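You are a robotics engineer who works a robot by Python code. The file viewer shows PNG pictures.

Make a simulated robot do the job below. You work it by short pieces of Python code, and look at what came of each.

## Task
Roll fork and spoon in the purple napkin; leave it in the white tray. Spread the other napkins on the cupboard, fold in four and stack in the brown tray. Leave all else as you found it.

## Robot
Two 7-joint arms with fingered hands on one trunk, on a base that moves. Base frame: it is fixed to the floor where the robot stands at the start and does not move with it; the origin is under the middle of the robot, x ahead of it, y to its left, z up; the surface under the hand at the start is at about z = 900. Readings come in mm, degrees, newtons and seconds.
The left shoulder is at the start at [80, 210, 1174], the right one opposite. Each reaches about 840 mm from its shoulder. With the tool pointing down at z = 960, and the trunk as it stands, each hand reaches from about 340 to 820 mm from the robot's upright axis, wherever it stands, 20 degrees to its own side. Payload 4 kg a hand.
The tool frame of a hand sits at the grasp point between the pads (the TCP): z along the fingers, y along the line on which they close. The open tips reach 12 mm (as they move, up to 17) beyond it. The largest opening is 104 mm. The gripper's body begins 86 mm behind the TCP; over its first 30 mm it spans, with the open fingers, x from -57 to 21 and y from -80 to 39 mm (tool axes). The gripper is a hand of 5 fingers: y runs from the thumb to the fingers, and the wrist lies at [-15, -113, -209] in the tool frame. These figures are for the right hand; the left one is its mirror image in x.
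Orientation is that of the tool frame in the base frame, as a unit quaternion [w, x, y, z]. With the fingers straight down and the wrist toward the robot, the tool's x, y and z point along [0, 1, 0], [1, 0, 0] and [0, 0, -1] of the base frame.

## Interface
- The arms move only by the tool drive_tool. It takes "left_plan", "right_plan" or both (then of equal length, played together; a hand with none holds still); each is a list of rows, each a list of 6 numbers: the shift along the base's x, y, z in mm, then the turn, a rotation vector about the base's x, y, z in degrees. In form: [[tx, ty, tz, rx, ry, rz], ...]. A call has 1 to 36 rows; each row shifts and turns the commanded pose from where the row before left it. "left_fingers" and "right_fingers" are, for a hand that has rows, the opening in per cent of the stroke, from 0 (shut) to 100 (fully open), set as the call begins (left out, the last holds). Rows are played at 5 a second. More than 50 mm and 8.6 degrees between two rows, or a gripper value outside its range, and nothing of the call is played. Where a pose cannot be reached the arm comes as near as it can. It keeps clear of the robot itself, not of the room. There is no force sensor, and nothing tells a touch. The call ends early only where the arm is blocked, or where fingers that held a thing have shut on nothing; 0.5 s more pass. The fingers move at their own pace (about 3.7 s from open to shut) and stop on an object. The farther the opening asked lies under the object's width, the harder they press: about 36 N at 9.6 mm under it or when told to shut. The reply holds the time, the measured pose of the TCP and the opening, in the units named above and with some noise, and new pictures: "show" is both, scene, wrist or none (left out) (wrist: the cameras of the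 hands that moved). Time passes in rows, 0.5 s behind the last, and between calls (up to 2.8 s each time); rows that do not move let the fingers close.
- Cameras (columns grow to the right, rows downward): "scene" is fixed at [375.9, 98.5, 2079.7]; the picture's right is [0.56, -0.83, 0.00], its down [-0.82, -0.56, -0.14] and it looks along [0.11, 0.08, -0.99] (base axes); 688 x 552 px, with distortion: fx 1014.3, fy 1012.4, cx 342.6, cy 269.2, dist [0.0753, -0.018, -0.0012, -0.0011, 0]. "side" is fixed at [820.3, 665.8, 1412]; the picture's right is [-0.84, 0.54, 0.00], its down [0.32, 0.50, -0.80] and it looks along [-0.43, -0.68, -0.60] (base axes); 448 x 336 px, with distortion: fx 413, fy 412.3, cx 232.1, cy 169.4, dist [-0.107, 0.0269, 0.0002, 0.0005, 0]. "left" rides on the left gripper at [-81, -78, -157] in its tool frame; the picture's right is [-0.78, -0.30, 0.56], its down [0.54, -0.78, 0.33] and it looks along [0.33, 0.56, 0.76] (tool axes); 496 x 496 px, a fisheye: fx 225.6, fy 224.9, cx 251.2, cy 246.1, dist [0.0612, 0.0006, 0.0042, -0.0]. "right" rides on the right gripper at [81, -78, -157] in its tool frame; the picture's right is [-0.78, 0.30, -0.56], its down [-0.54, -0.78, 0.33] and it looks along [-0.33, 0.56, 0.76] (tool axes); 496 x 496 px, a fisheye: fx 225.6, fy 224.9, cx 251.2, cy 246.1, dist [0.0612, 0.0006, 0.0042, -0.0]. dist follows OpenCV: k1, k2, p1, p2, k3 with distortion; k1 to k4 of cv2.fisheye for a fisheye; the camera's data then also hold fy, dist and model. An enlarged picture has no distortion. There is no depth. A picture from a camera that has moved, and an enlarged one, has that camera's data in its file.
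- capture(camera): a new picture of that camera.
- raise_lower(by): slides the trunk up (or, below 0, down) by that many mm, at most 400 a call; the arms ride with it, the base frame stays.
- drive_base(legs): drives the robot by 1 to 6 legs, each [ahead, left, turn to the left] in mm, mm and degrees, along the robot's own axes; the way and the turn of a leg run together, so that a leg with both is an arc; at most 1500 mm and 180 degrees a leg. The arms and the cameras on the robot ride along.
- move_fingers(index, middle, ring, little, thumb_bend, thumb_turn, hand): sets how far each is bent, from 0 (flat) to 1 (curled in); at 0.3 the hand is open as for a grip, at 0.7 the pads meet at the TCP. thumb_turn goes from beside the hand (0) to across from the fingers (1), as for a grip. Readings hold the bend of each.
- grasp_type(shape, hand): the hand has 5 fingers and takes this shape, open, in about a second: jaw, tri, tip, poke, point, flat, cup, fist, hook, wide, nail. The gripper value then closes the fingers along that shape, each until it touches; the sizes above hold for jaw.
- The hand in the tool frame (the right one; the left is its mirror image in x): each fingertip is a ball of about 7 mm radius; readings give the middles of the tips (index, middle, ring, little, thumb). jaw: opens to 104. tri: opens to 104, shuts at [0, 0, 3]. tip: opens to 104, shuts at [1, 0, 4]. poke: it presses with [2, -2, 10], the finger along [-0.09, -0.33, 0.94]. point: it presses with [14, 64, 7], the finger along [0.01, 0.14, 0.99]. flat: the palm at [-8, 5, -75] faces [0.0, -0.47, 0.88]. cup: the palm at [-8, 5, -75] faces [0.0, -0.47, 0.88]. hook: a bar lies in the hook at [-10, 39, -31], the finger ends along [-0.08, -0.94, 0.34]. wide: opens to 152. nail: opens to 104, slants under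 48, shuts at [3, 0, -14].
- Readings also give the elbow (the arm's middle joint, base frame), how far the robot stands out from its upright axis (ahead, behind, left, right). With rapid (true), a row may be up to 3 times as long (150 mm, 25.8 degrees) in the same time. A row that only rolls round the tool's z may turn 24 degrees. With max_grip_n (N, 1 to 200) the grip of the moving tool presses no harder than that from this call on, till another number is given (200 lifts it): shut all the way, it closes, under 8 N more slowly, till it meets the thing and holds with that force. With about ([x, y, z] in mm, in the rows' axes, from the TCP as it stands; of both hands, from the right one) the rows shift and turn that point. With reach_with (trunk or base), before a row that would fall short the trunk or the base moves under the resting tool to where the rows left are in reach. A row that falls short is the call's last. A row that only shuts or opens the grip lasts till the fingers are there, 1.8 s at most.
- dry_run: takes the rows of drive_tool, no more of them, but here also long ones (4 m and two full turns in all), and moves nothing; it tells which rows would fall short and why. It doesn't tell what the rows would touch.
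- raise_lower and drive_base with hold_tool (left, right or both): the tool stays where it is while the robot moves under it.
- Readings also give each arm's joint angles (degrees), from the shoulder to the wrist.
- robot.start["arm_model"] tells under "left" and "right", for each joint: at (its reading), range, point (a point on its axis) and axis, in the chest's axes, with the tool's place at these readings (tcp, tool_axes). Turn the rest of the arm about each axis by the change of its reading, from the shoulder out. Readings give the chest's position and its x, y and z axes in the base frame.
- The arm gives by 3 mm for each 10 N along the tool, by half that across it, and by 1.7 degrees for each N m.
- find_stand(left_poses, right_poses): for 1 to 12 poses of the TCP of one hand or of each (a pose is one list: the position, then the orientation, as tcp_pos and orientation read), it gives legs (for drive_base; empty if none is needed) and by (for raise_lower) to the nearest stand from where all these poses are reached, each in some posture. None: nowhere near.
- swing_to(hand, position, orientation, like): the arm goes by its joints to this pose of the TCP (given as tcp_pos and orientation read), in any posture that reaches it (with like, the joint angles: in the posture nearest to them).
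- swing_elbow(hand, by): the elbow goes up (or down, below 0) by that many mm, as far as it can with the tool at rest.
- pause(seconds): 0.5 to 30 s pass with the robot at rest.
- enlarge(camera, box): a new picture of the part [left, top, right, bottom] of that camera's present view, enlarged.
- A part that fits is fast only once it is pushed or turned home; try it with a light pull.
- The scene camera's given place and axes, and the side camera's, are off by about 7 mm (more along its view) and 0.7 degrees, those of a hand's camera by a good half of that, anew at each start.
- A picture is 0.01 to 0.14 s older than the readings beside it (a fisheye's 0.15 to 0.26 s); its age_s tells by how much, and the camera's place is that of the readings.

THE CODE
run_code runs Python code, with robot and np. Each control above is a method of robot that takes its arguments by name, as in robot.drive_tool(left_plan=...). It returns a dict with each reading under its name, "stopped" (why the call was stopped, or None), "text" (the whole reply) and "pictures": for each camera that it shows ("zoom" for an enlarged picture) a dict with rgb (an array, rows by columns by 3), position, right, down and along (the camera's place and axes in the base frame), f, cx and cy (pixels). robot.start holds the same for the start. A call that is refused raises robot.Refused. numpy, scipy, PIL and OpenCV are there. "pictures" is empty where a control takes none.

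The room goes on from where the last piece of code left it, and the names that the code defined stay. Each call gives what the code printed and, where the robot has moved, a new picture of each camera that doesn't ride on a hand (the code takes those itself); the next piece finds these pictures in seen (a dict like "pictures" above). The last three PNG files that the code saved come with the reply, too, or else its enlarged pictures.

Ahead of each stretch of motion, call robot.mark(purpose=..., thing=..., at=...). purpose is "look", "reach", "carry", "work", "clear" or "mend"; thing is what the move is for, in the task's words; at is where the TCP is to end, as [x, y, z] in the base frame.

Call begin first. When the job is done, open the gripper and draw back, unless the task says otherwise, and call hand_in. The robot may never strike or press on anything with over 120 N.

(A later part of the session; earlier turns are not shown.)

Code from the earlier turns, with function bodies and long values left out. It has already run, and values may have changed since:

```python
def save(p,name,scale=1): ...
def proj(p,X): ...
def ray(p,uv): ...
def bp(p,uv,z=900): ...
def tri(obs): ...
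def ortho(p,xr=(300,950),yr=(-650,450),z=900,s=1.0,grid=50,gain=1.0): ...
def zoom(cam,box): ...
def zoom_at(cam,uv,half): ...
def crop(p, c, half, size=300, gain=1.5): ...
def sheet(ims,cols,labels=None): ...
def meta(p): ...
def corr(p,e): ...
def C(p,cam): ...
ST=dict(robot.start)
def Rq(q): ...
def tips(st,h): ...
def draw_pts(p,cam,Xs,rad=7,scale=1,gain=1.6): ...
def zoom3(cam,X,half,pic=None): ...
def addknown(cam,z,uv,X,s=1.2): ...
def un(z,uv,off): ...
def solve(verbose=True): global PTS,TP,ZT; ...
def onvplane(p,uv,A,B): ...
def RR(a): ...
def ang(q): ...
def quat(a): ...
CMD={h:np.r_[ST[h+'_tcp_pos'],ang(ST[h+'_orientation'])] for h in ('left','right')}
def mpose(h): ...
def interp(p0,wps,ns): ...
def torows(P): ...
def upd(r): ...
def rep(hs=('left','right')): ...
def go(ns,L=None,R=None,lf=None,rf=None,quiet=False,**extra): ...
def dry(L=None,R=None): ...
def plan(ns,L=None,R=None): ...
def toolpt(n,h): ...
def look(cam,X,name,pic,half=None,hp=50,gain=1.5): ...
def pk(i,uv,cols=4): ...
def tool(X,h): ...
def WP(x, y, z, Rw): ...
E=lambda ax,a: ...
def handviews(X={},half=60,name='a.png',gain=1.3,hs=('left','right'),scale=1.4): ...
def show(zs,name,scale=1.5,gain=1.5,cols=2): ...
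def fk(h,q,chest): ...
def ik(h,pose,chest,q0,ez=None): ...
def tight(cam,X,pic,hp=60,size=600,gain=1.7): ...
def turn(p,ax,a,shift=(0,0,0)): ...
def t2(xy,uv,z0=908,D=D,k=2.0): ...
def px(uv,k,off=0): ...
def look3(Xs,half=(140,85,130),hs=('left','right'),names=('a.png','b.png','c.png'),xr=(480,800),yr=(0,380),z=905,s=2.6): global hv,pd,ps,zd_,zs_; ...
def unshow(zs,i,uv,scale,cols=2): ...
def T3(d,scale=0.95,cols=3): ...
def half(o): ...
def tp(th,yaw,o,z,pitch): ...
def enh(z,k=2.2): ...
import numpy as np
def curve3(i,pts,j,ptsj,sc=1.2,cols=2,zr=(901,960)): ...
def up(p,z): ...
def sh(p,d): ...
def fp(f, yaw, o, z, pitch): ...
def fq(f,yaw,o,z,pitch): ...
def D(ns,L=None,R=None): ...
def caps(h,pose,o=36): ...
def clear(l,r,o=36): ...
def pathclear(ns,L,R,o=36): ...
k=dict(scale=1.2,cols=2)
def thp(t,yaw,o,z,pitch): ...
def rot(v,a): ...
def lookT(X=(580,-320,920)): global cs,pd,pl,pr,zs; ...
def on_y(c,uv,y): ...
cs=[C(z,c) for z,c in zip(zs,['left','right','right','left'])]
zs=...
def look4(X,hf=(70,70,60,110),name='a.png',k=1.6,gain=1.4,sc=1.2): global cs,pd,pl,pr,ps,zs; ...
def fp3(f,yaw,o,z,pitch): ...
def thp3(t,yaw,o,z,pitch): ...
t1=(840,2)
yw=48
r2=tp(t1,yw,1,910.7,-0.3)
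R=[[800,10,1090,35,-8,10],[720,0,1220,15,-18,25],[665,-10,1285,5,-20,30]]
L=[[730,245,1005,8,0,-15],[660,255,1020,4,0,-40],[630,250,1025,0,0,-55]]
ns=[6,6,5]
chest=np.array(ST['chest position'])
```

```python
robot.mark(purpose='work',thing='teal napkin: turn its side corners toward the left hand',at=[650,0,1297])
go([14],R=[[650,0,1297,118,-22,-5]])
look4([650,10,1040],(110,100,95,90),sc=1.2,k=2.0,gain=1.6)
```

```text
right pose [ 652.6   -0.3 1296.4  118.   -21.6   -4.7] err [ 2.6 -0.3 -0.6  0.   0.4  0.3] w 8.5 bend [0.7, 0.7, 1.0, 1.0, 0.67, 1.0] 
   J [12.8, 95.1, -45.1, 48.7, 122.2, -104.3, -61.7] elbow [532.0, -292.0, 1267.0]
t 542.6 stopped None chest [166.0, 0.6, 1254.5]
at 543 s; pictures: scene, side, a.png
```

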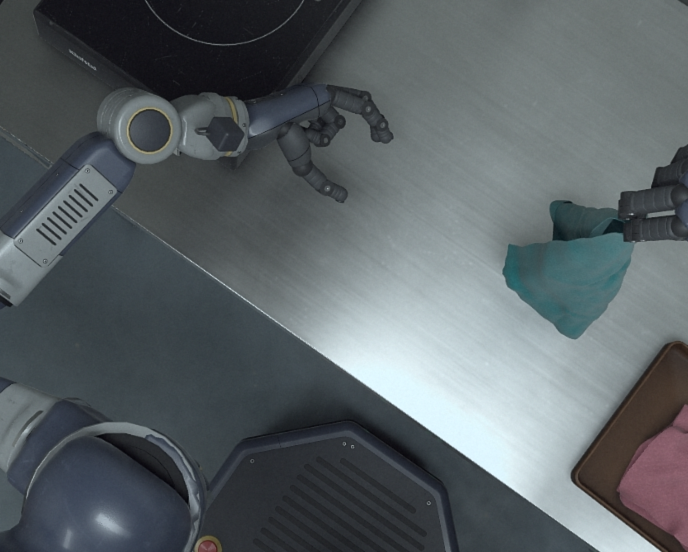

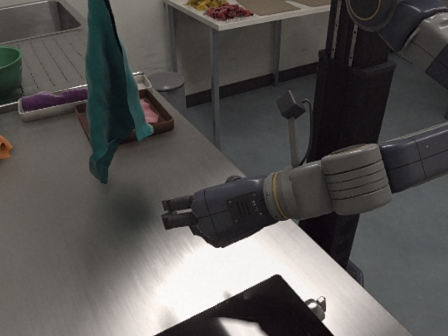

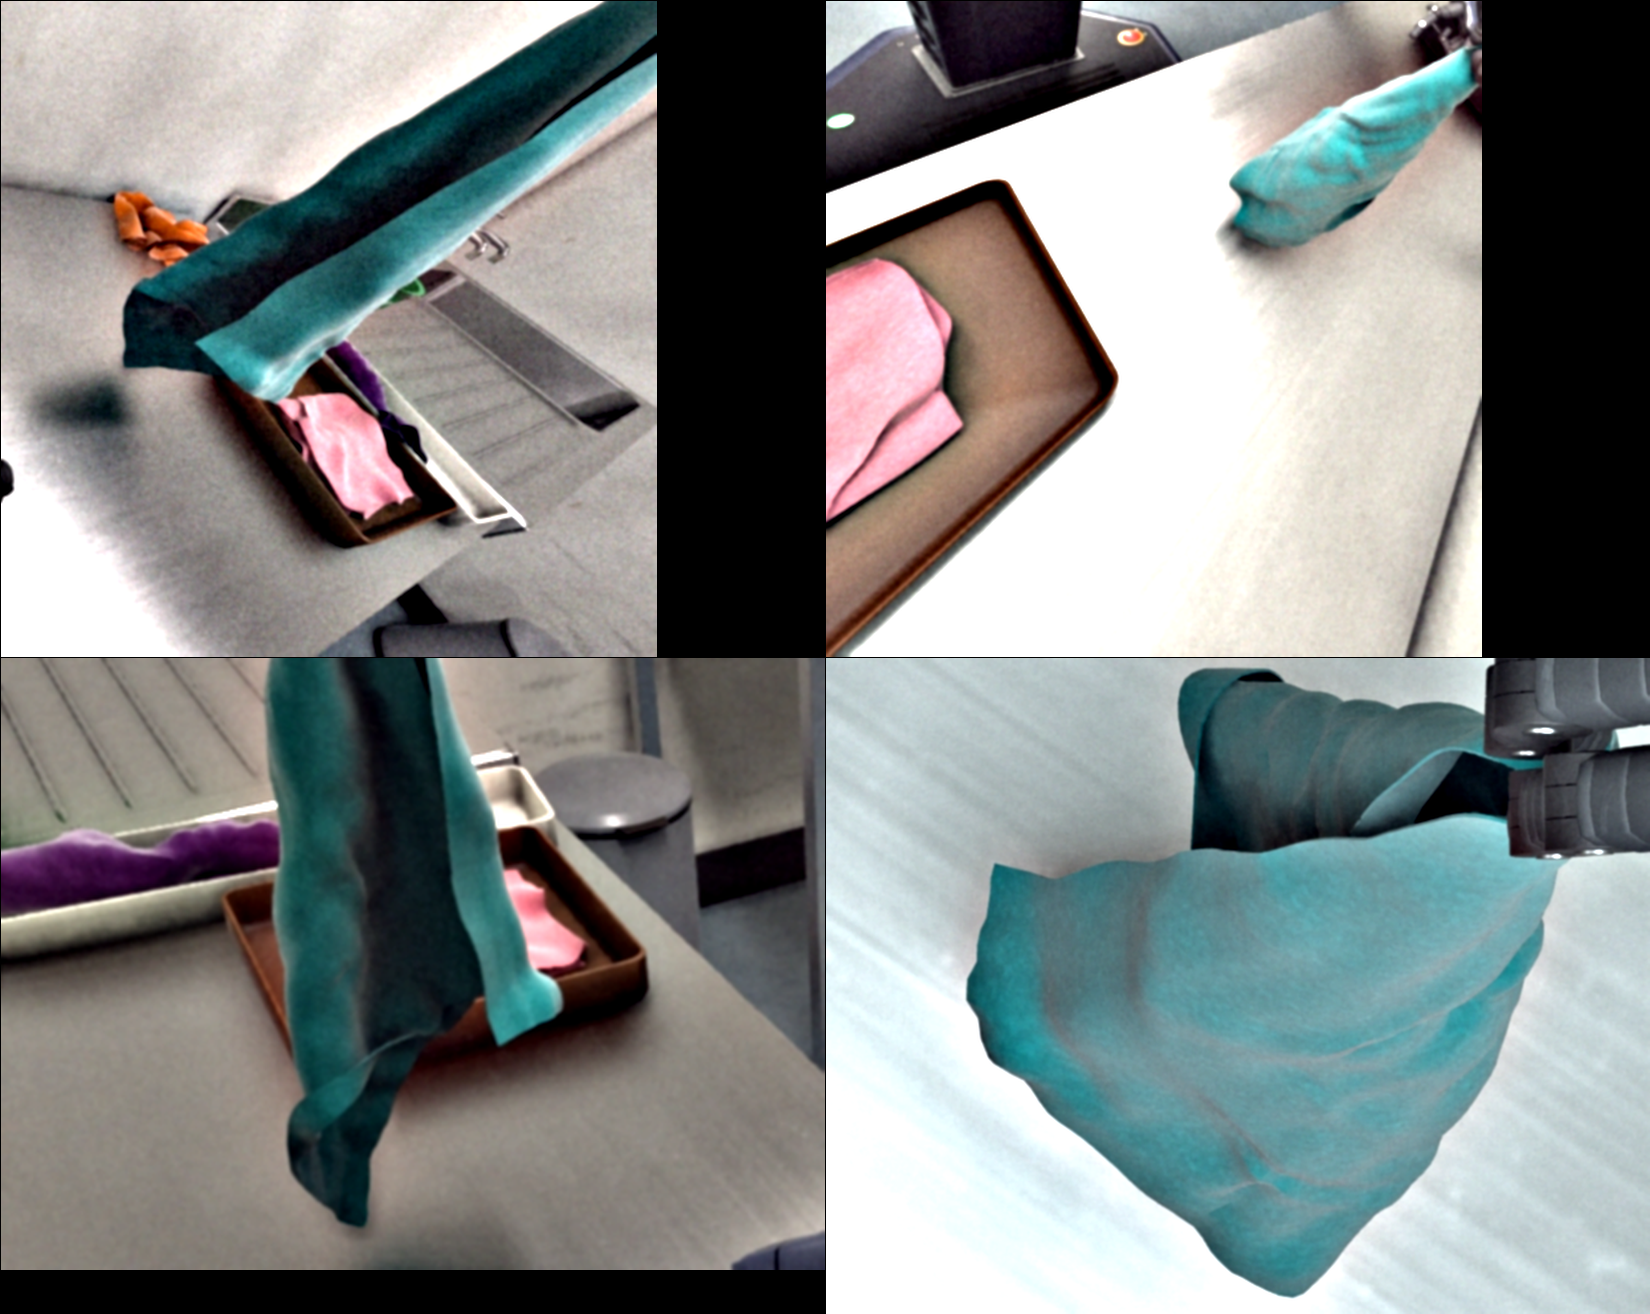

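```python
print('T3',T3({0:(196,343),2:(497,1047),3:(995,865)},**k))
sc_low=[(995,865),(985,920),(968,985),(985,1050),(1040,1095)]
curve3(2,[(525,1035),(548,1020),(562,995)],3,sc_low,zr=(960,1060))
curve3(0,[(222,370),(255,398)],3,sc_low,zr=(960,1060))
sc_e=[(995,865),(1055,878),(1130,862),(1200,850),(1270,850),(1400,830)]
curve3(2,[(490,1010),(478,950),(458,900),(450,840)],3,sc_e,zr=(980,1150))
curve3(0,[(240,320),(285,285),(340,255)],3,sc_e,zr=(980,1150))
```

```text
T3 (array([ 644.2,   71.7, 1032.7]), [0.3, 0.4, 0.5])
(525, 1035) [ 630.2   66.1 1030.5] 0.4
(548, 1020) [ 608.6   34.4 1014. ] 0.2
(562, 995) [ 605.9   49.4 1033.5] 0.1
(222, 370) [ 622.7   63.8 1031.2] 0.8
(255, 398) [ 603.5   33.4 1020.5] 12.7
(490, 1010) [ 642.9   65.4 1046.5] 0.5
(478, 950) [ 641.6   58.4 1070.8] 0.5
(458, 900) [ 644.1   51.6 1091. ] 0.7
(450, 840) [ 642.4   48.8 1115.5] 0.7
(240, 320) [ 642.7   59.6 1059.5] 0.6
(285, 285) [ 645.8   50.9 1089. ] 0.7
(340, 255) [ 641.5   48.8 1117.5] 0.8
at 543 s; pictures: none, as the robot has not moved
```

```python
def along(p,d):
    z=RR(p[3:]).apply([0,0,1]); q=list(p); q[:3]=[float(v) for v in np.array(p[:3])+d*z]; return q
robot.mark(purpose='reach',thing='teal napkin: second corner',at=[632,60,1050])
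g=along([628.5,58.5,1049,-58,0,-75],-4)
pre=along(g,-55); print(np.round(g),np.round(pre))
L=[[690,170,1055,-35,0,-68],pre]; ns=[6,6]
print(pathclear(ns,L,None,36)); D(ns+[3],L+[g])
go(ns,L=L,lf=32)
look4([640,65,1045],(70,0,50,50),sc=1.2,k=1.8,gain=1.7)
```

```text
[ 632.   61. 1050.  -58.    0.  -75.] [ 677.   89. 1064.  -58.    0.  -75.]
(np.float64(210.9), 12)
['every row is in reach']
left pose [ 677.4   88.7 1062.8  -57.7   -0.1  -75.2] err [ 0.6  0.  -1.5  0.3 -0.1 -0.2] w 32.6 bend [0.57, 0.58, 0.95, 0.96, 0.58, 1.0] 
   J [23.8, 70.5, -75.1, 29.5, 143.2, -101.9, -22.1] elbow [493.0, 340.0, 1148.0]
t 546.7 stopped None chest [167.4, -0.2, 1252.6]
at 547 s; pictures: scene, side, a.png
```

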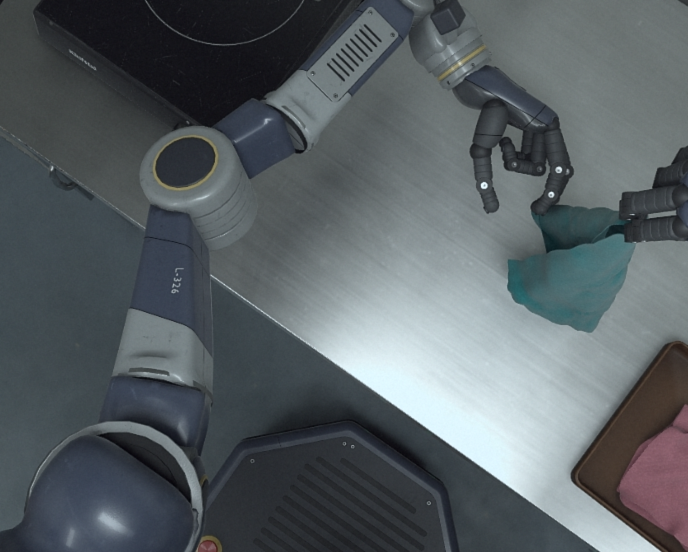

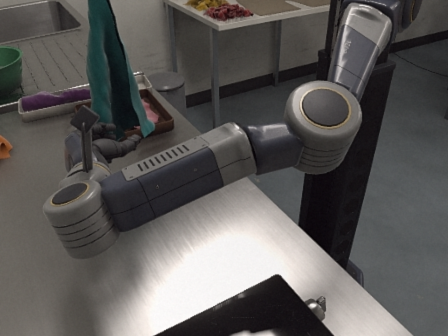

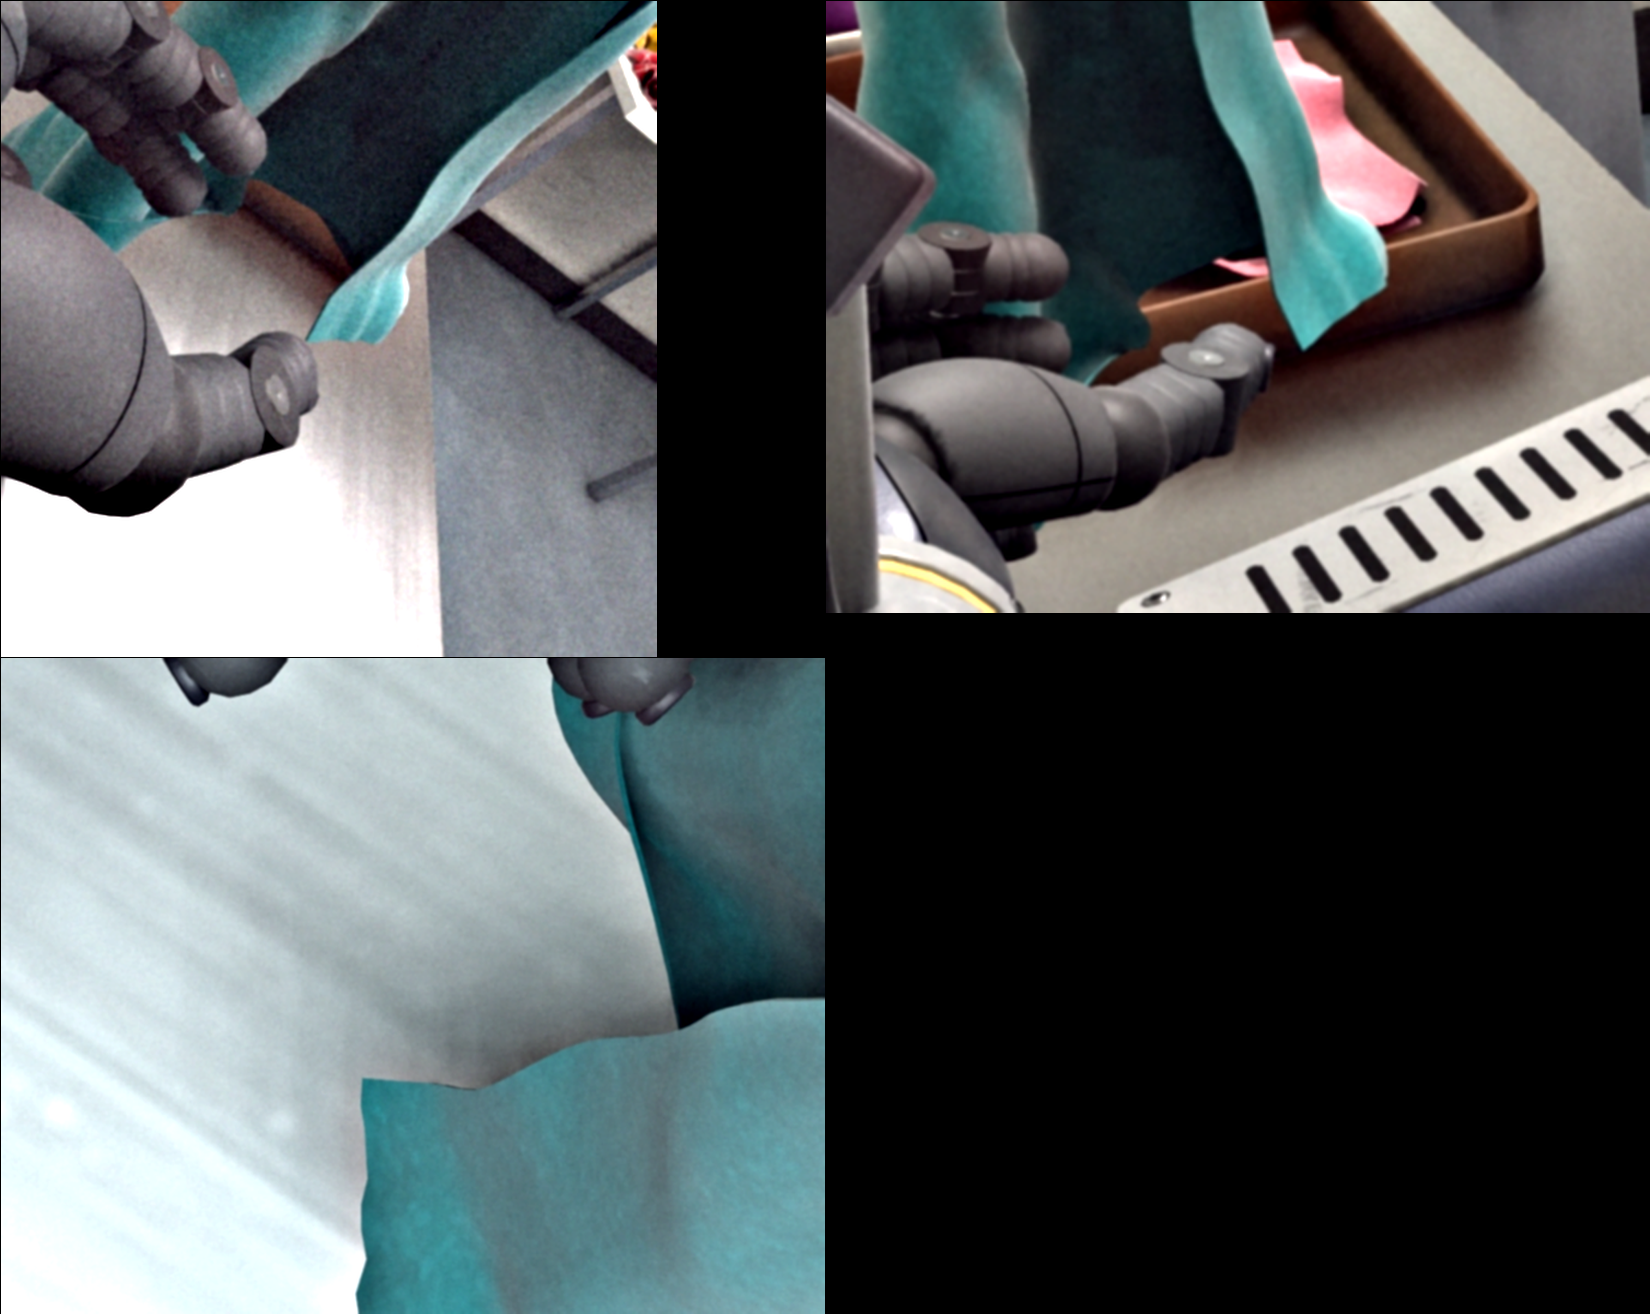

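```python
tip=T3({0:(307,342),1:(1305,349),2:(362,1079)},**k); print(tip)
curve3(1,[(1335,322),(1362,302),(1386,285)],2,[(362,1079),(362,1150),(366,1250),(358,1300)],zr=(990,1070))
curve3(0,[(345,341),(378,344)],2,[(362,1079),(362,1150),(366,1250),(358,1300)],zr=(990,1070))
se=[(362,1079),(440,1085),(480,1090),(580,1043),(680,1028),(780,998)]
curve3(1,[(1290,325),(1275,295),(1265,240),(1248,175)],2,se,zr=(1000,1150))
curve3(0,[(325,310),(355,275),(400,235)],2,se,zr=(1000,1150))
```

```text
(array([ 629.6,   63.6, 1030.9]), [0.6, 0.6, 0.1])
(1335, 322) [ 619.2   56.9 1031.2] 0.4
(1362, 302) [ 610.3   50.7 1030.2] 0.0
(1386, 285) [ 603.9   49.6 1032. ] 11.4
(345, 341) [ 618.3   56.2 1031.8] 0.3
(378, 344) [ 605.6   48.8 1031. ] 0.8
(1290, 325) [ 630.4   60.2 1036. ] 1.0
(1275, 295) [ 631.5   56.5 1042. ] 0.3
(1265, 240) [ 630.7   53.1 1053.8] 0.7
(1248, 175) [ 631.2   50.4 1068.5] 0.9
(325, 310) [ 631.2   58.2 1038.5] 0.2
(355, 275) [ 631.3   53.5 1049.8] 1.0
(400, 235) [ 631.2   50.8 1066. ] 0.3
at 547 s; pictures: none, as the robot has not moved
```

```python
g=along([617.5,48,1047,-57,0,-75],-4)
go([2,4],L=[along(g,-40),g],quiet=True)
look4([625,52,1045],(55,0,40,45),sc=1.2,k=1.8,gain=1.7)
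```

```text
at 549 s; pictures: scene, side, a.png
```

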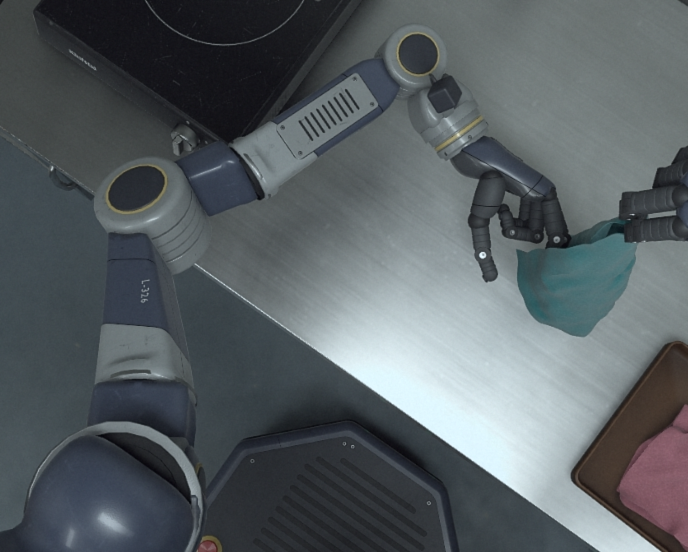

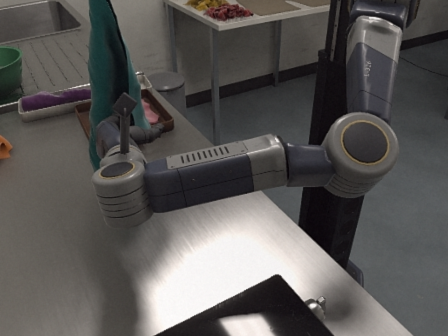

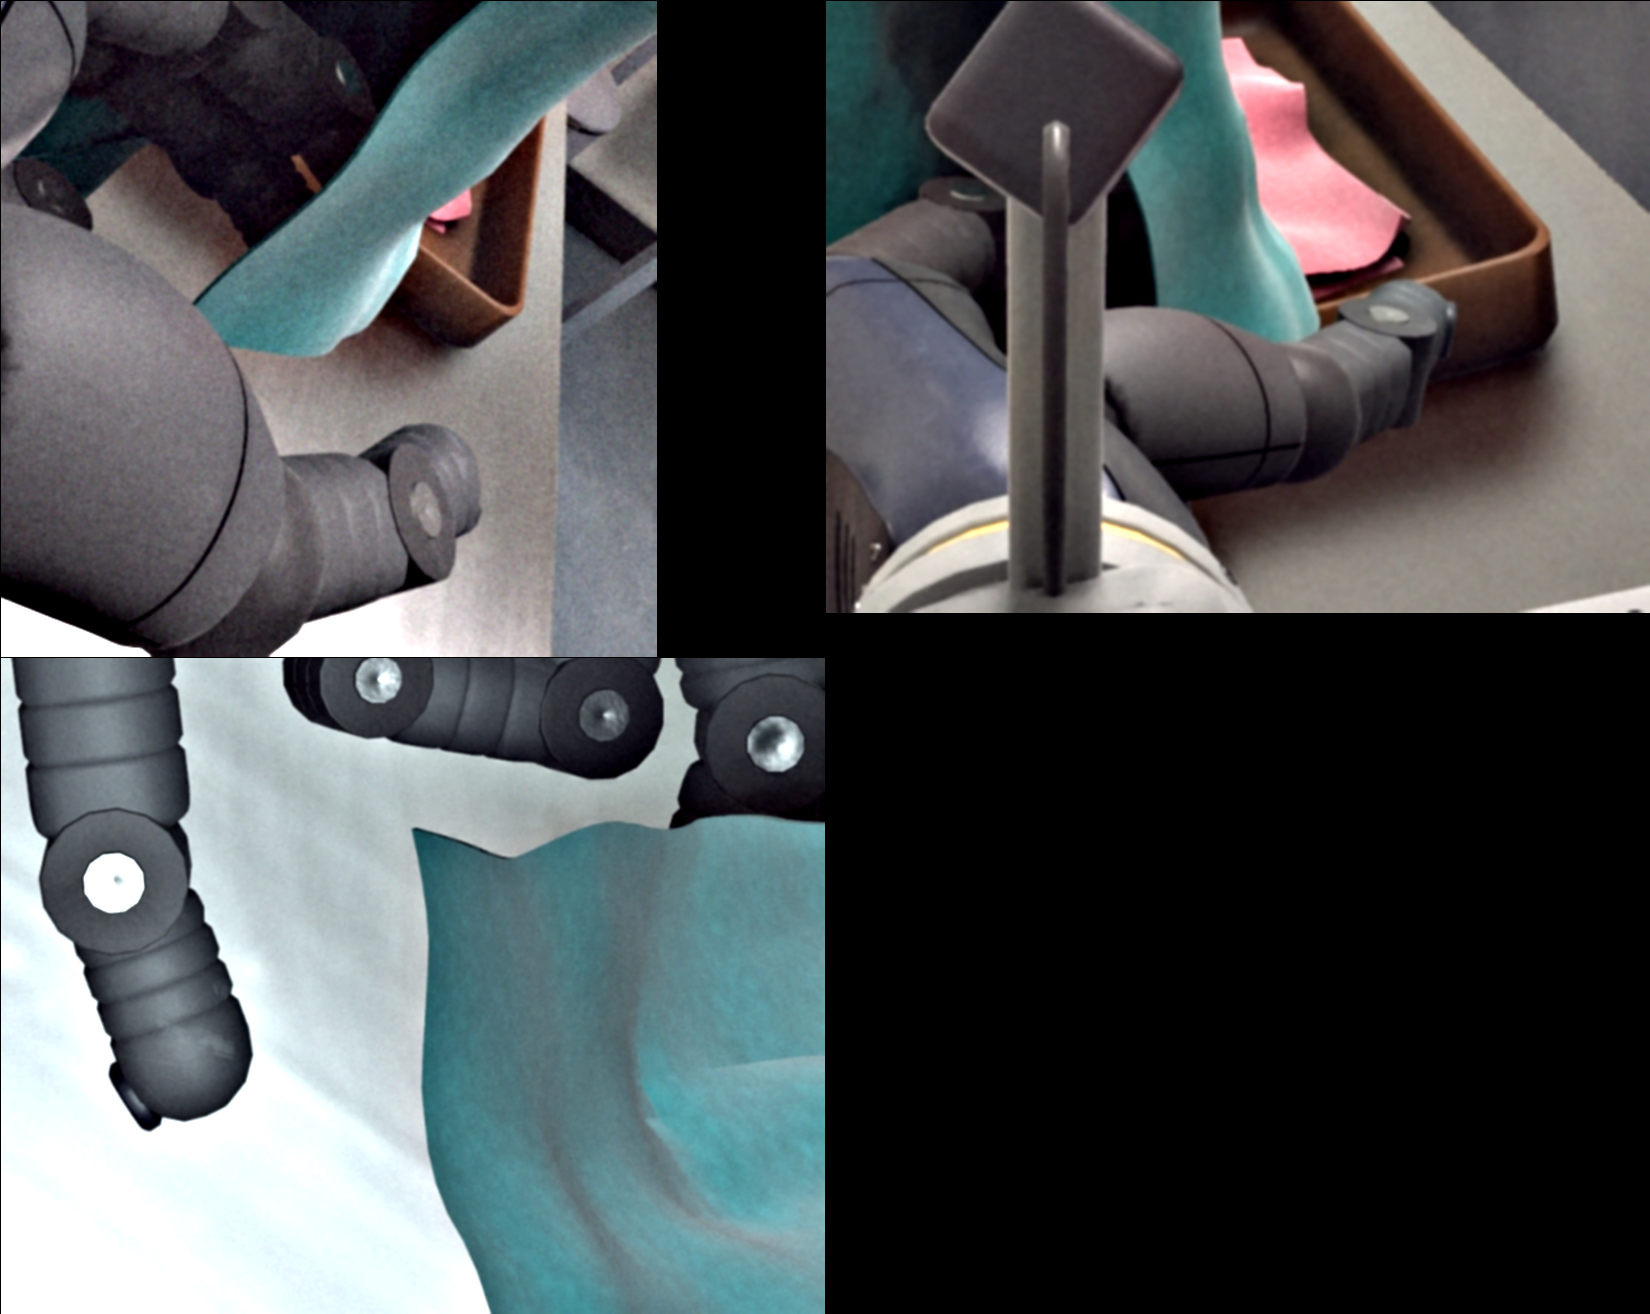

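```python
g2=along(g,-12); u=RR(g[3:]).apply([0,1,0]); g2[0]+=6*u[0]; g2[1]+=6*u[1]; g2[2]-=3
go([3,5],L=[g2,g2],lf=0,max_grip_n=8)
look4([630,50,1045],(55,0,40,45),sc=1.2,k=1.8,gain=1.7)
```

```text
left pose [ 633.7   51.4 1047.2  -57.     0.1  -75.3] err [-0.   0.  -0.9 -0.   0.1 -0.3] w 0.0 bend [0.7, 0.71, 0.96, 0.97, 0.7, 1.0] 
   J [31.3, 62.8, -74.5, 50.1, 137.7, -90.7, -15.8] elbow [460.0, 362.0, 1111.0]
t 551.3 stopped None chest [167.1, -0.2, 1252.8]
at 552 s; pictures: scene, side, a.png
```

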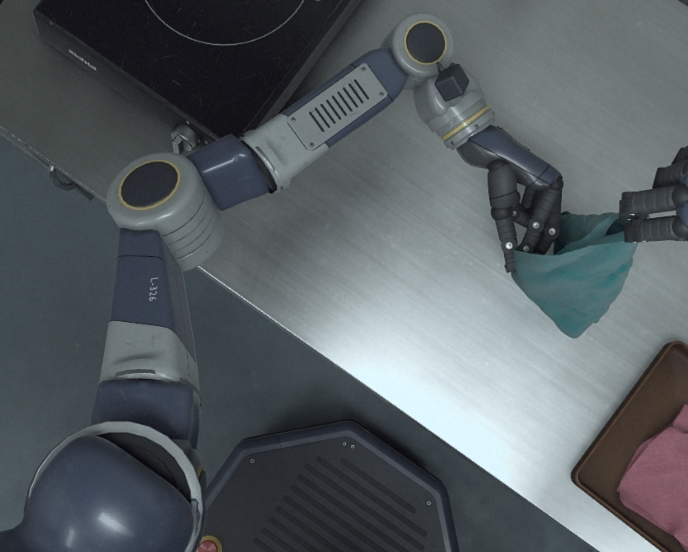

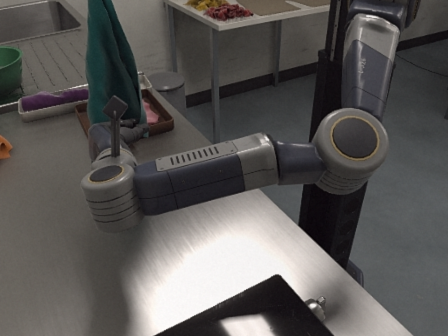

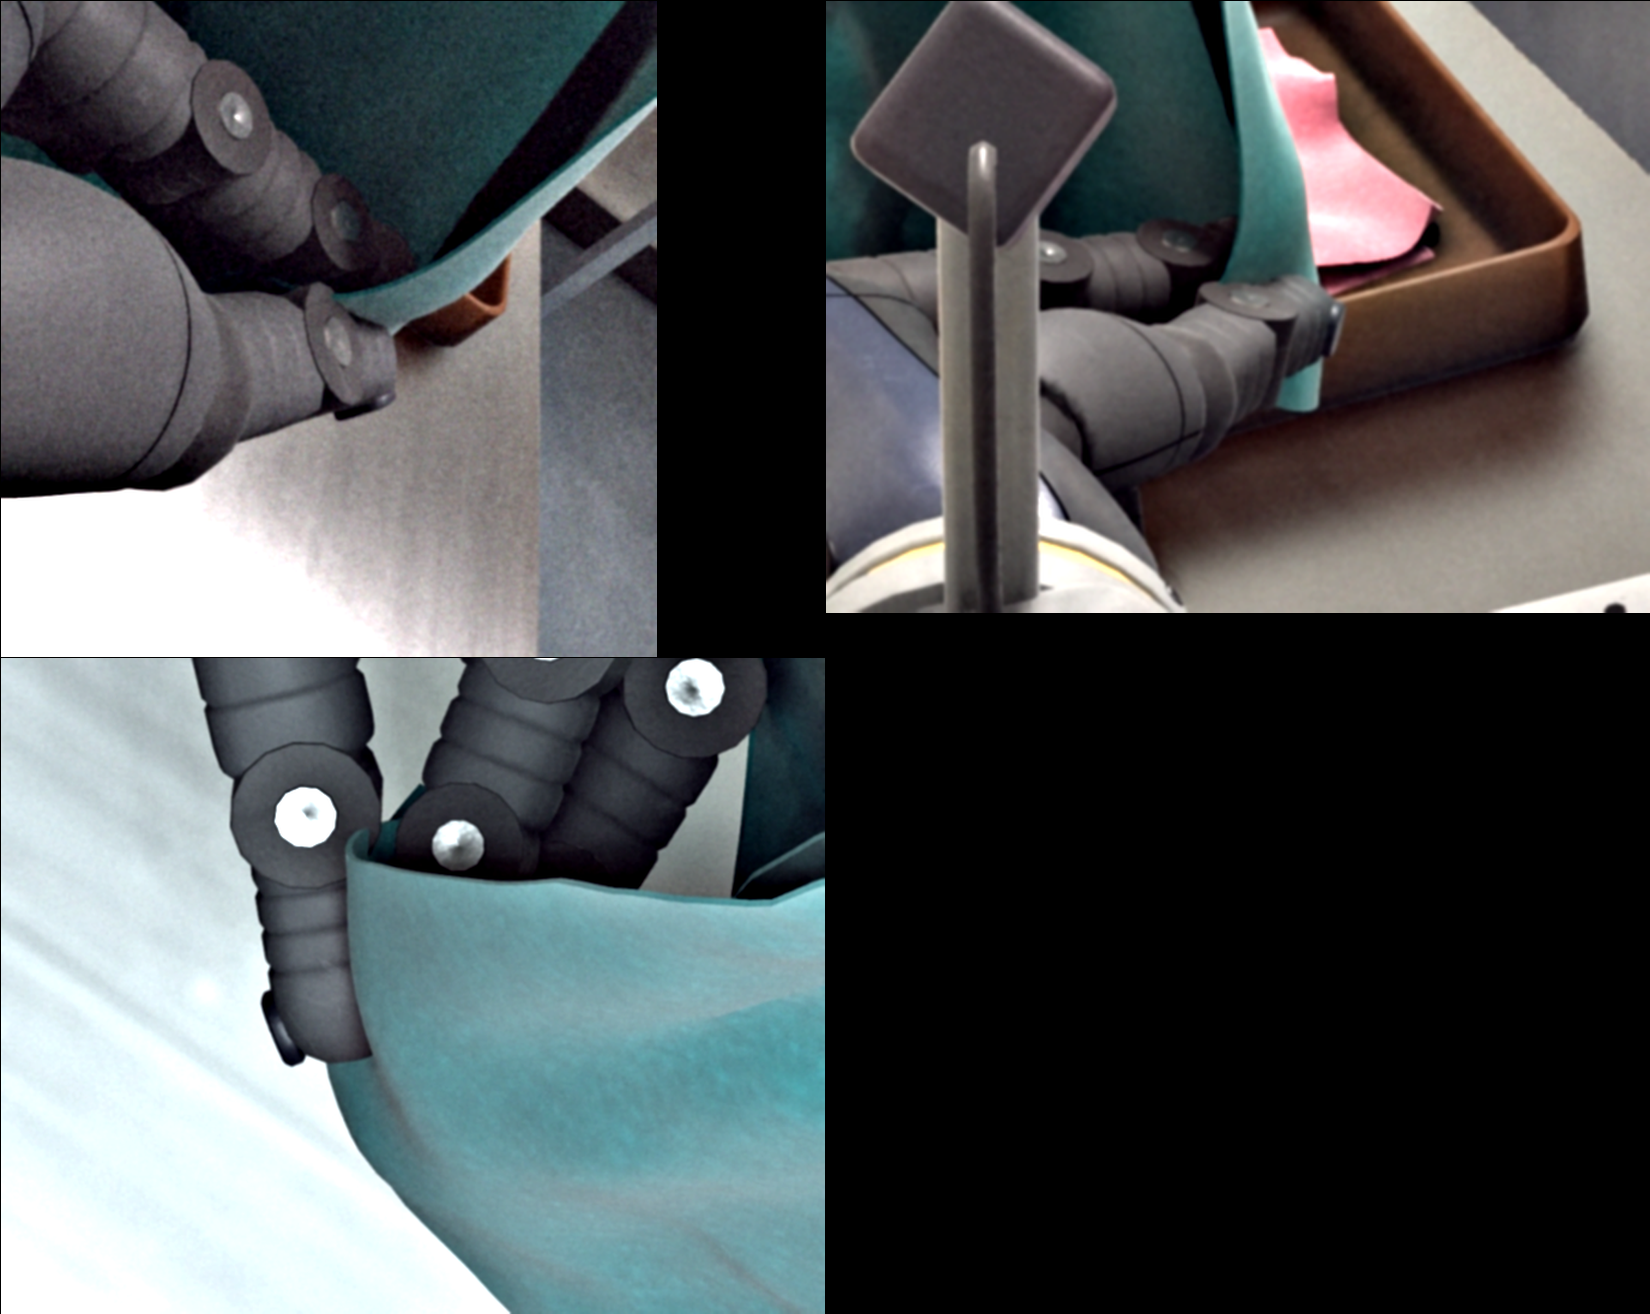

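```python
print(CMD)
print(mpose('left'), mpose('right'))
```

```text
{'left': array([ 633.7,   51.4, 1048.1,  -57. ,    0. ,  -75. ]), 'right': array([ 650.,    0., 1297.,  118.,  -22.,   -5.])}
[ 633.7   51.4 1047.2  -57.     0.1  -75.3] [ 652.8   -1.1 1295.7  117.8  -21.8   -4.7]
at 552 s; pictures: none, as the robot has not moved
```

```python
look4([640,30,1130],(150,200,160,250),sc=1.0)
ns=[6,6,6]
L=[[625,120,1085,-40,0,-50],[610,175,1140,-15,0,-15],[600,195,1200,0,0,10]]
R=[[640,-10,1265,80,-15,10],[620,-30,1230,35,-8,25],[600,-40,1200,0,0,30]]
print(pathclear(ns,L,R,0))
A=interp(CMD['left'],L,ns);B=interp(CMD['right'],R,ns)
print([round(float(np.linalg.norm(np.array(a[:3])-np.array(b[:3])))) for a,b in zip(A,B)])
D(ns,L,R)
```

```text
(np.float64(88.3), 18)
[255, 252, 246, 239, 232, 226, 223, 220, 219, 220, 221, 223, 224, 225, 226, 228, 231, 234, 235]
['every row is in reach']
at 555 s; pictures: scene, side, a.png
```

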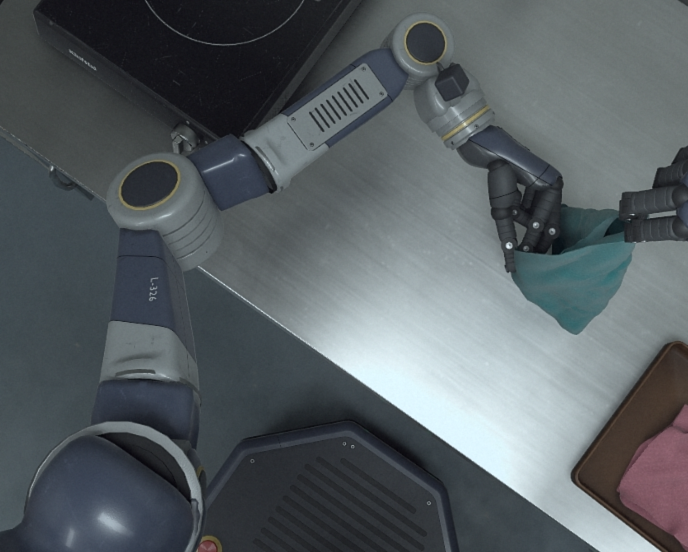

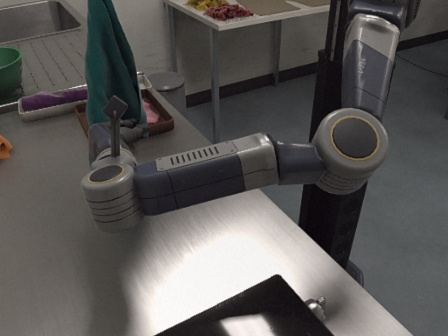

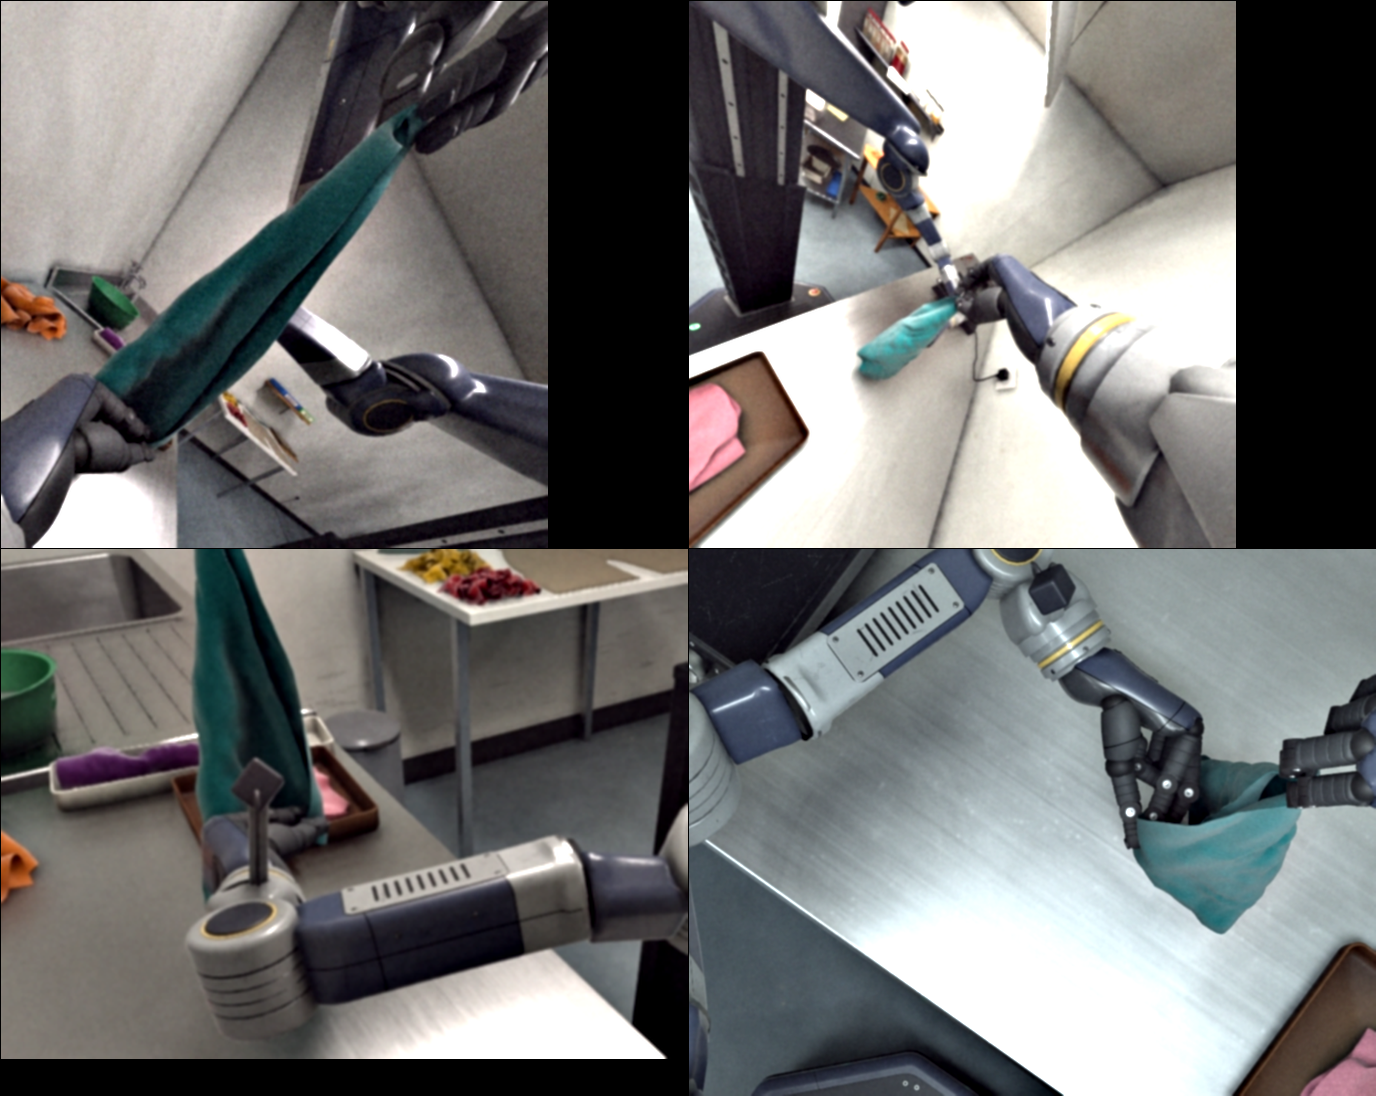

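```python
robot.mark(purpose='work',thing='teal napkin',at=[600,195,1200])
go(ns,L,R)
look4([600,80,1080],(200,200,170,280),sc=1.0)
```

```text
left pose [ 600.1  194.9 1199.    -0.1   -0.2    9.9] err [ 0.1 -0.1 -1.  -0.1 -0.2 -0.1] w 0.0 bend [0.7, 0.71, 1.0, 1.0, 0.7, 1.0] 
   J [48.8, 99.3, -56.8, 115.1, 73.8, -107.8, 55.9] elbow [427.0, 444.0, 1290.0]
right pose [ 603.3  -40.3 1198.2   -0.2    0.1   29.9] err [ 3.3 -0.3 -1.8 -0.2  0.1 -0.1] w 8.5 bend [0.7, 0.7, 1.0, 1.0, 0.67, 1.0] 
   J [47.4, 99.9, -65.6, 117.3, 80.3, -71.3, 86.0] elbow [429.0, -442.0, 1295.0]
t 560.6 stopped None chest [165.9, -0.4, 1251.9]
at 561 s; pictures: scene, side, a.png
```

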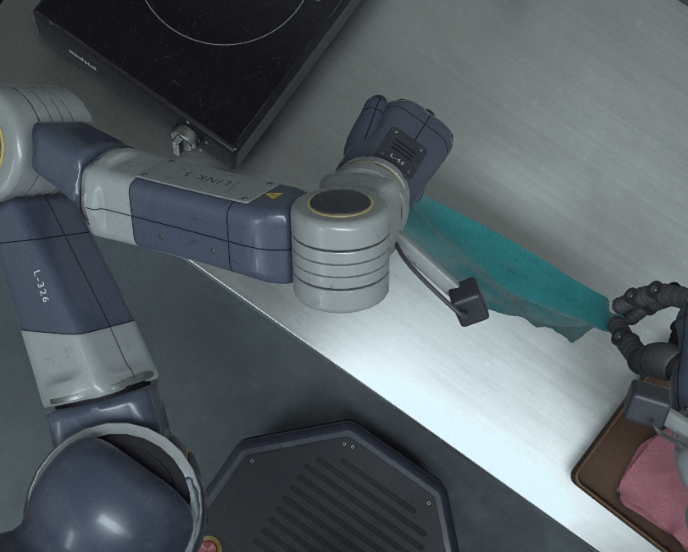

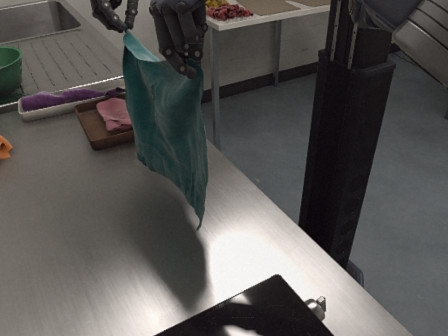

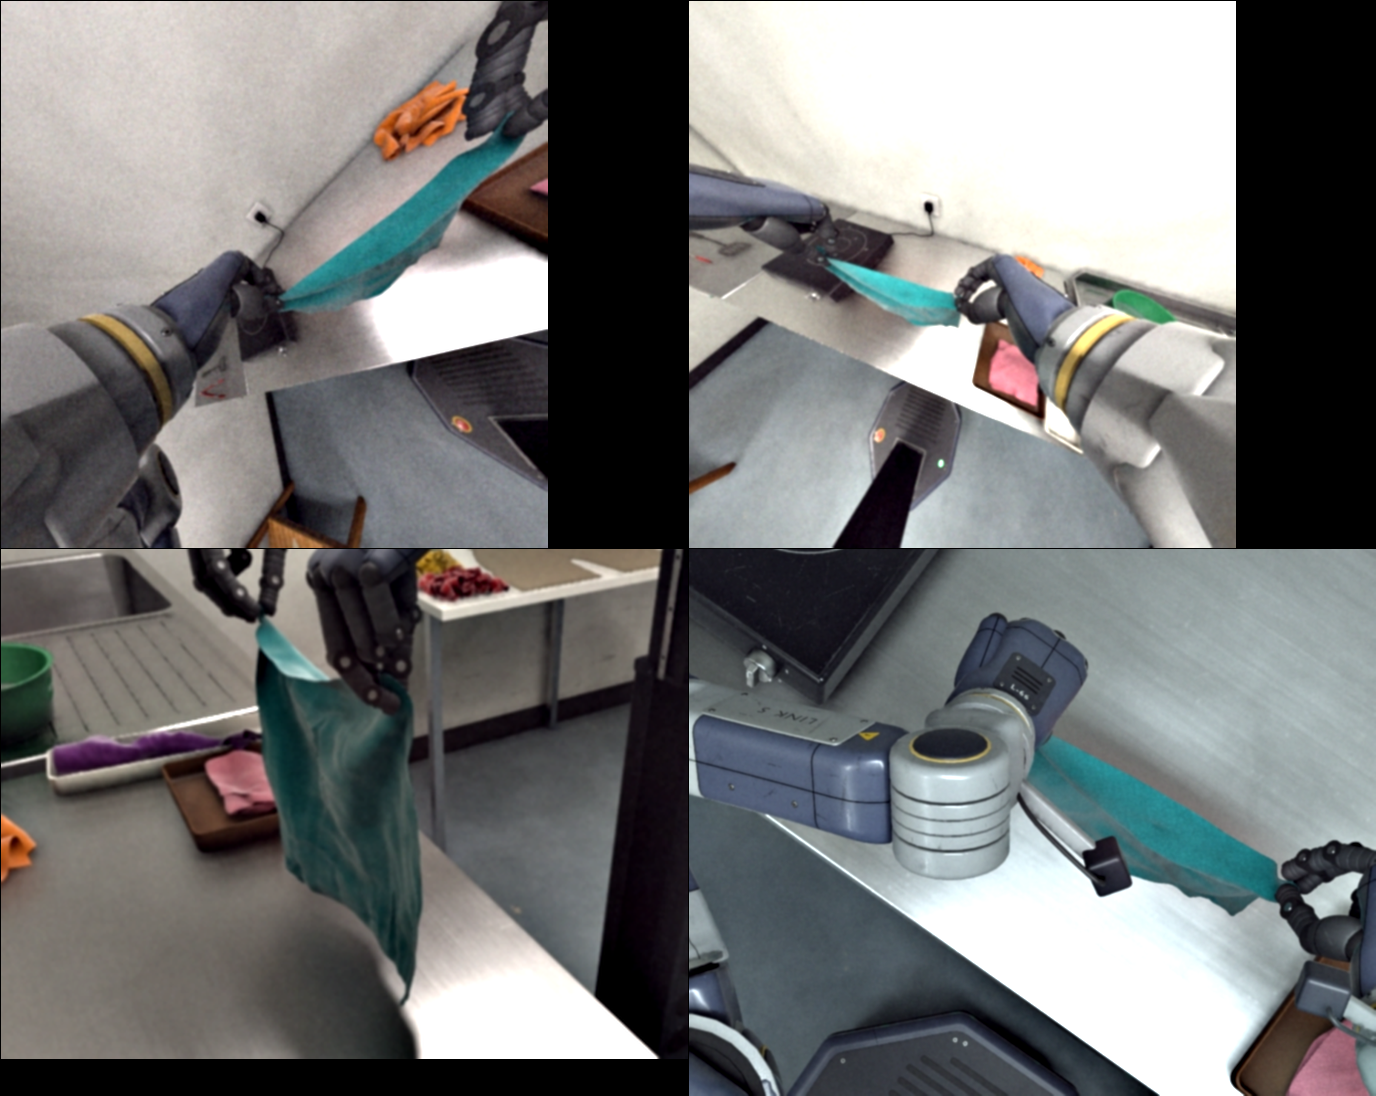

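```python
look4([590,80,980],(110,90,110,170),sc=1.2)
```

```text
at 561 s; pictures: a.png
```

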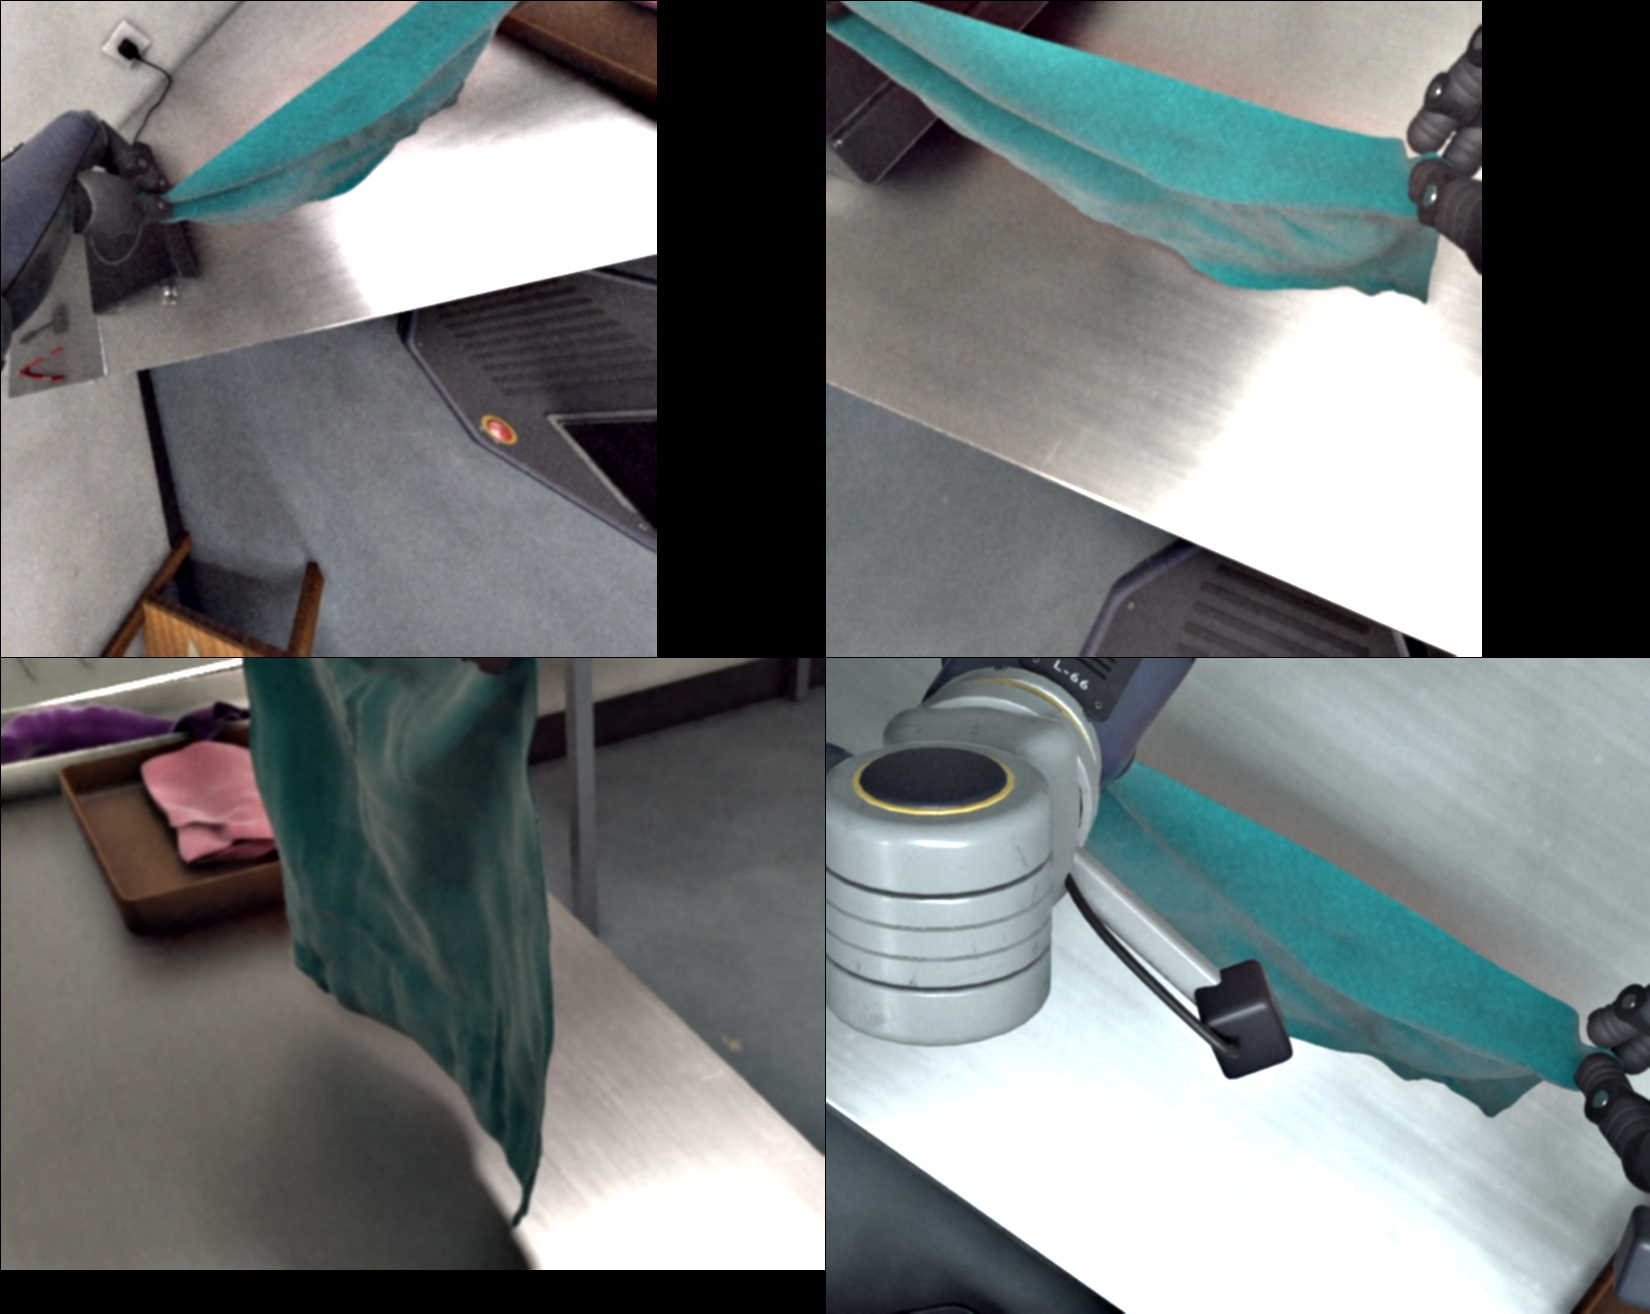

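```python
k=dict(scale=1.2,cols=2)
print('LR',T3({0:(458,100),1:(1427,302),2:(297,965),3:(1491,1116)},**k))
def rayat(i,uv,ax,val):
    p=cs[i]; d=ray(p,unshow(zs,i,uv,1.2,2)); return (p['position']+d*(val-p['position'][ax])/d[ax]).round(0)
for y in (190,210,230): print(rayat(2,(514,1225),1,y))
for x in (590,600,610): print(rayat(2,(514,1225),0,x))
print(T3({1:(1404,139),3:(1577,1010)},**k))
```

```text
LR (array([617.3, -54.1, 914.5]), [7.3, 2.2, 5.0, 1.1])
[601. 190. 896.]
[611. 210. 918.]
[620. 230. 940.]
[590. 166. 870.]
[600. 187. 893.]
[610. 208. 916.]
(array([ 615.6,  -22.6, 1180.7]), [0.4, 0.4])
at 561 s; pictures: none, as the robot has not moved
```

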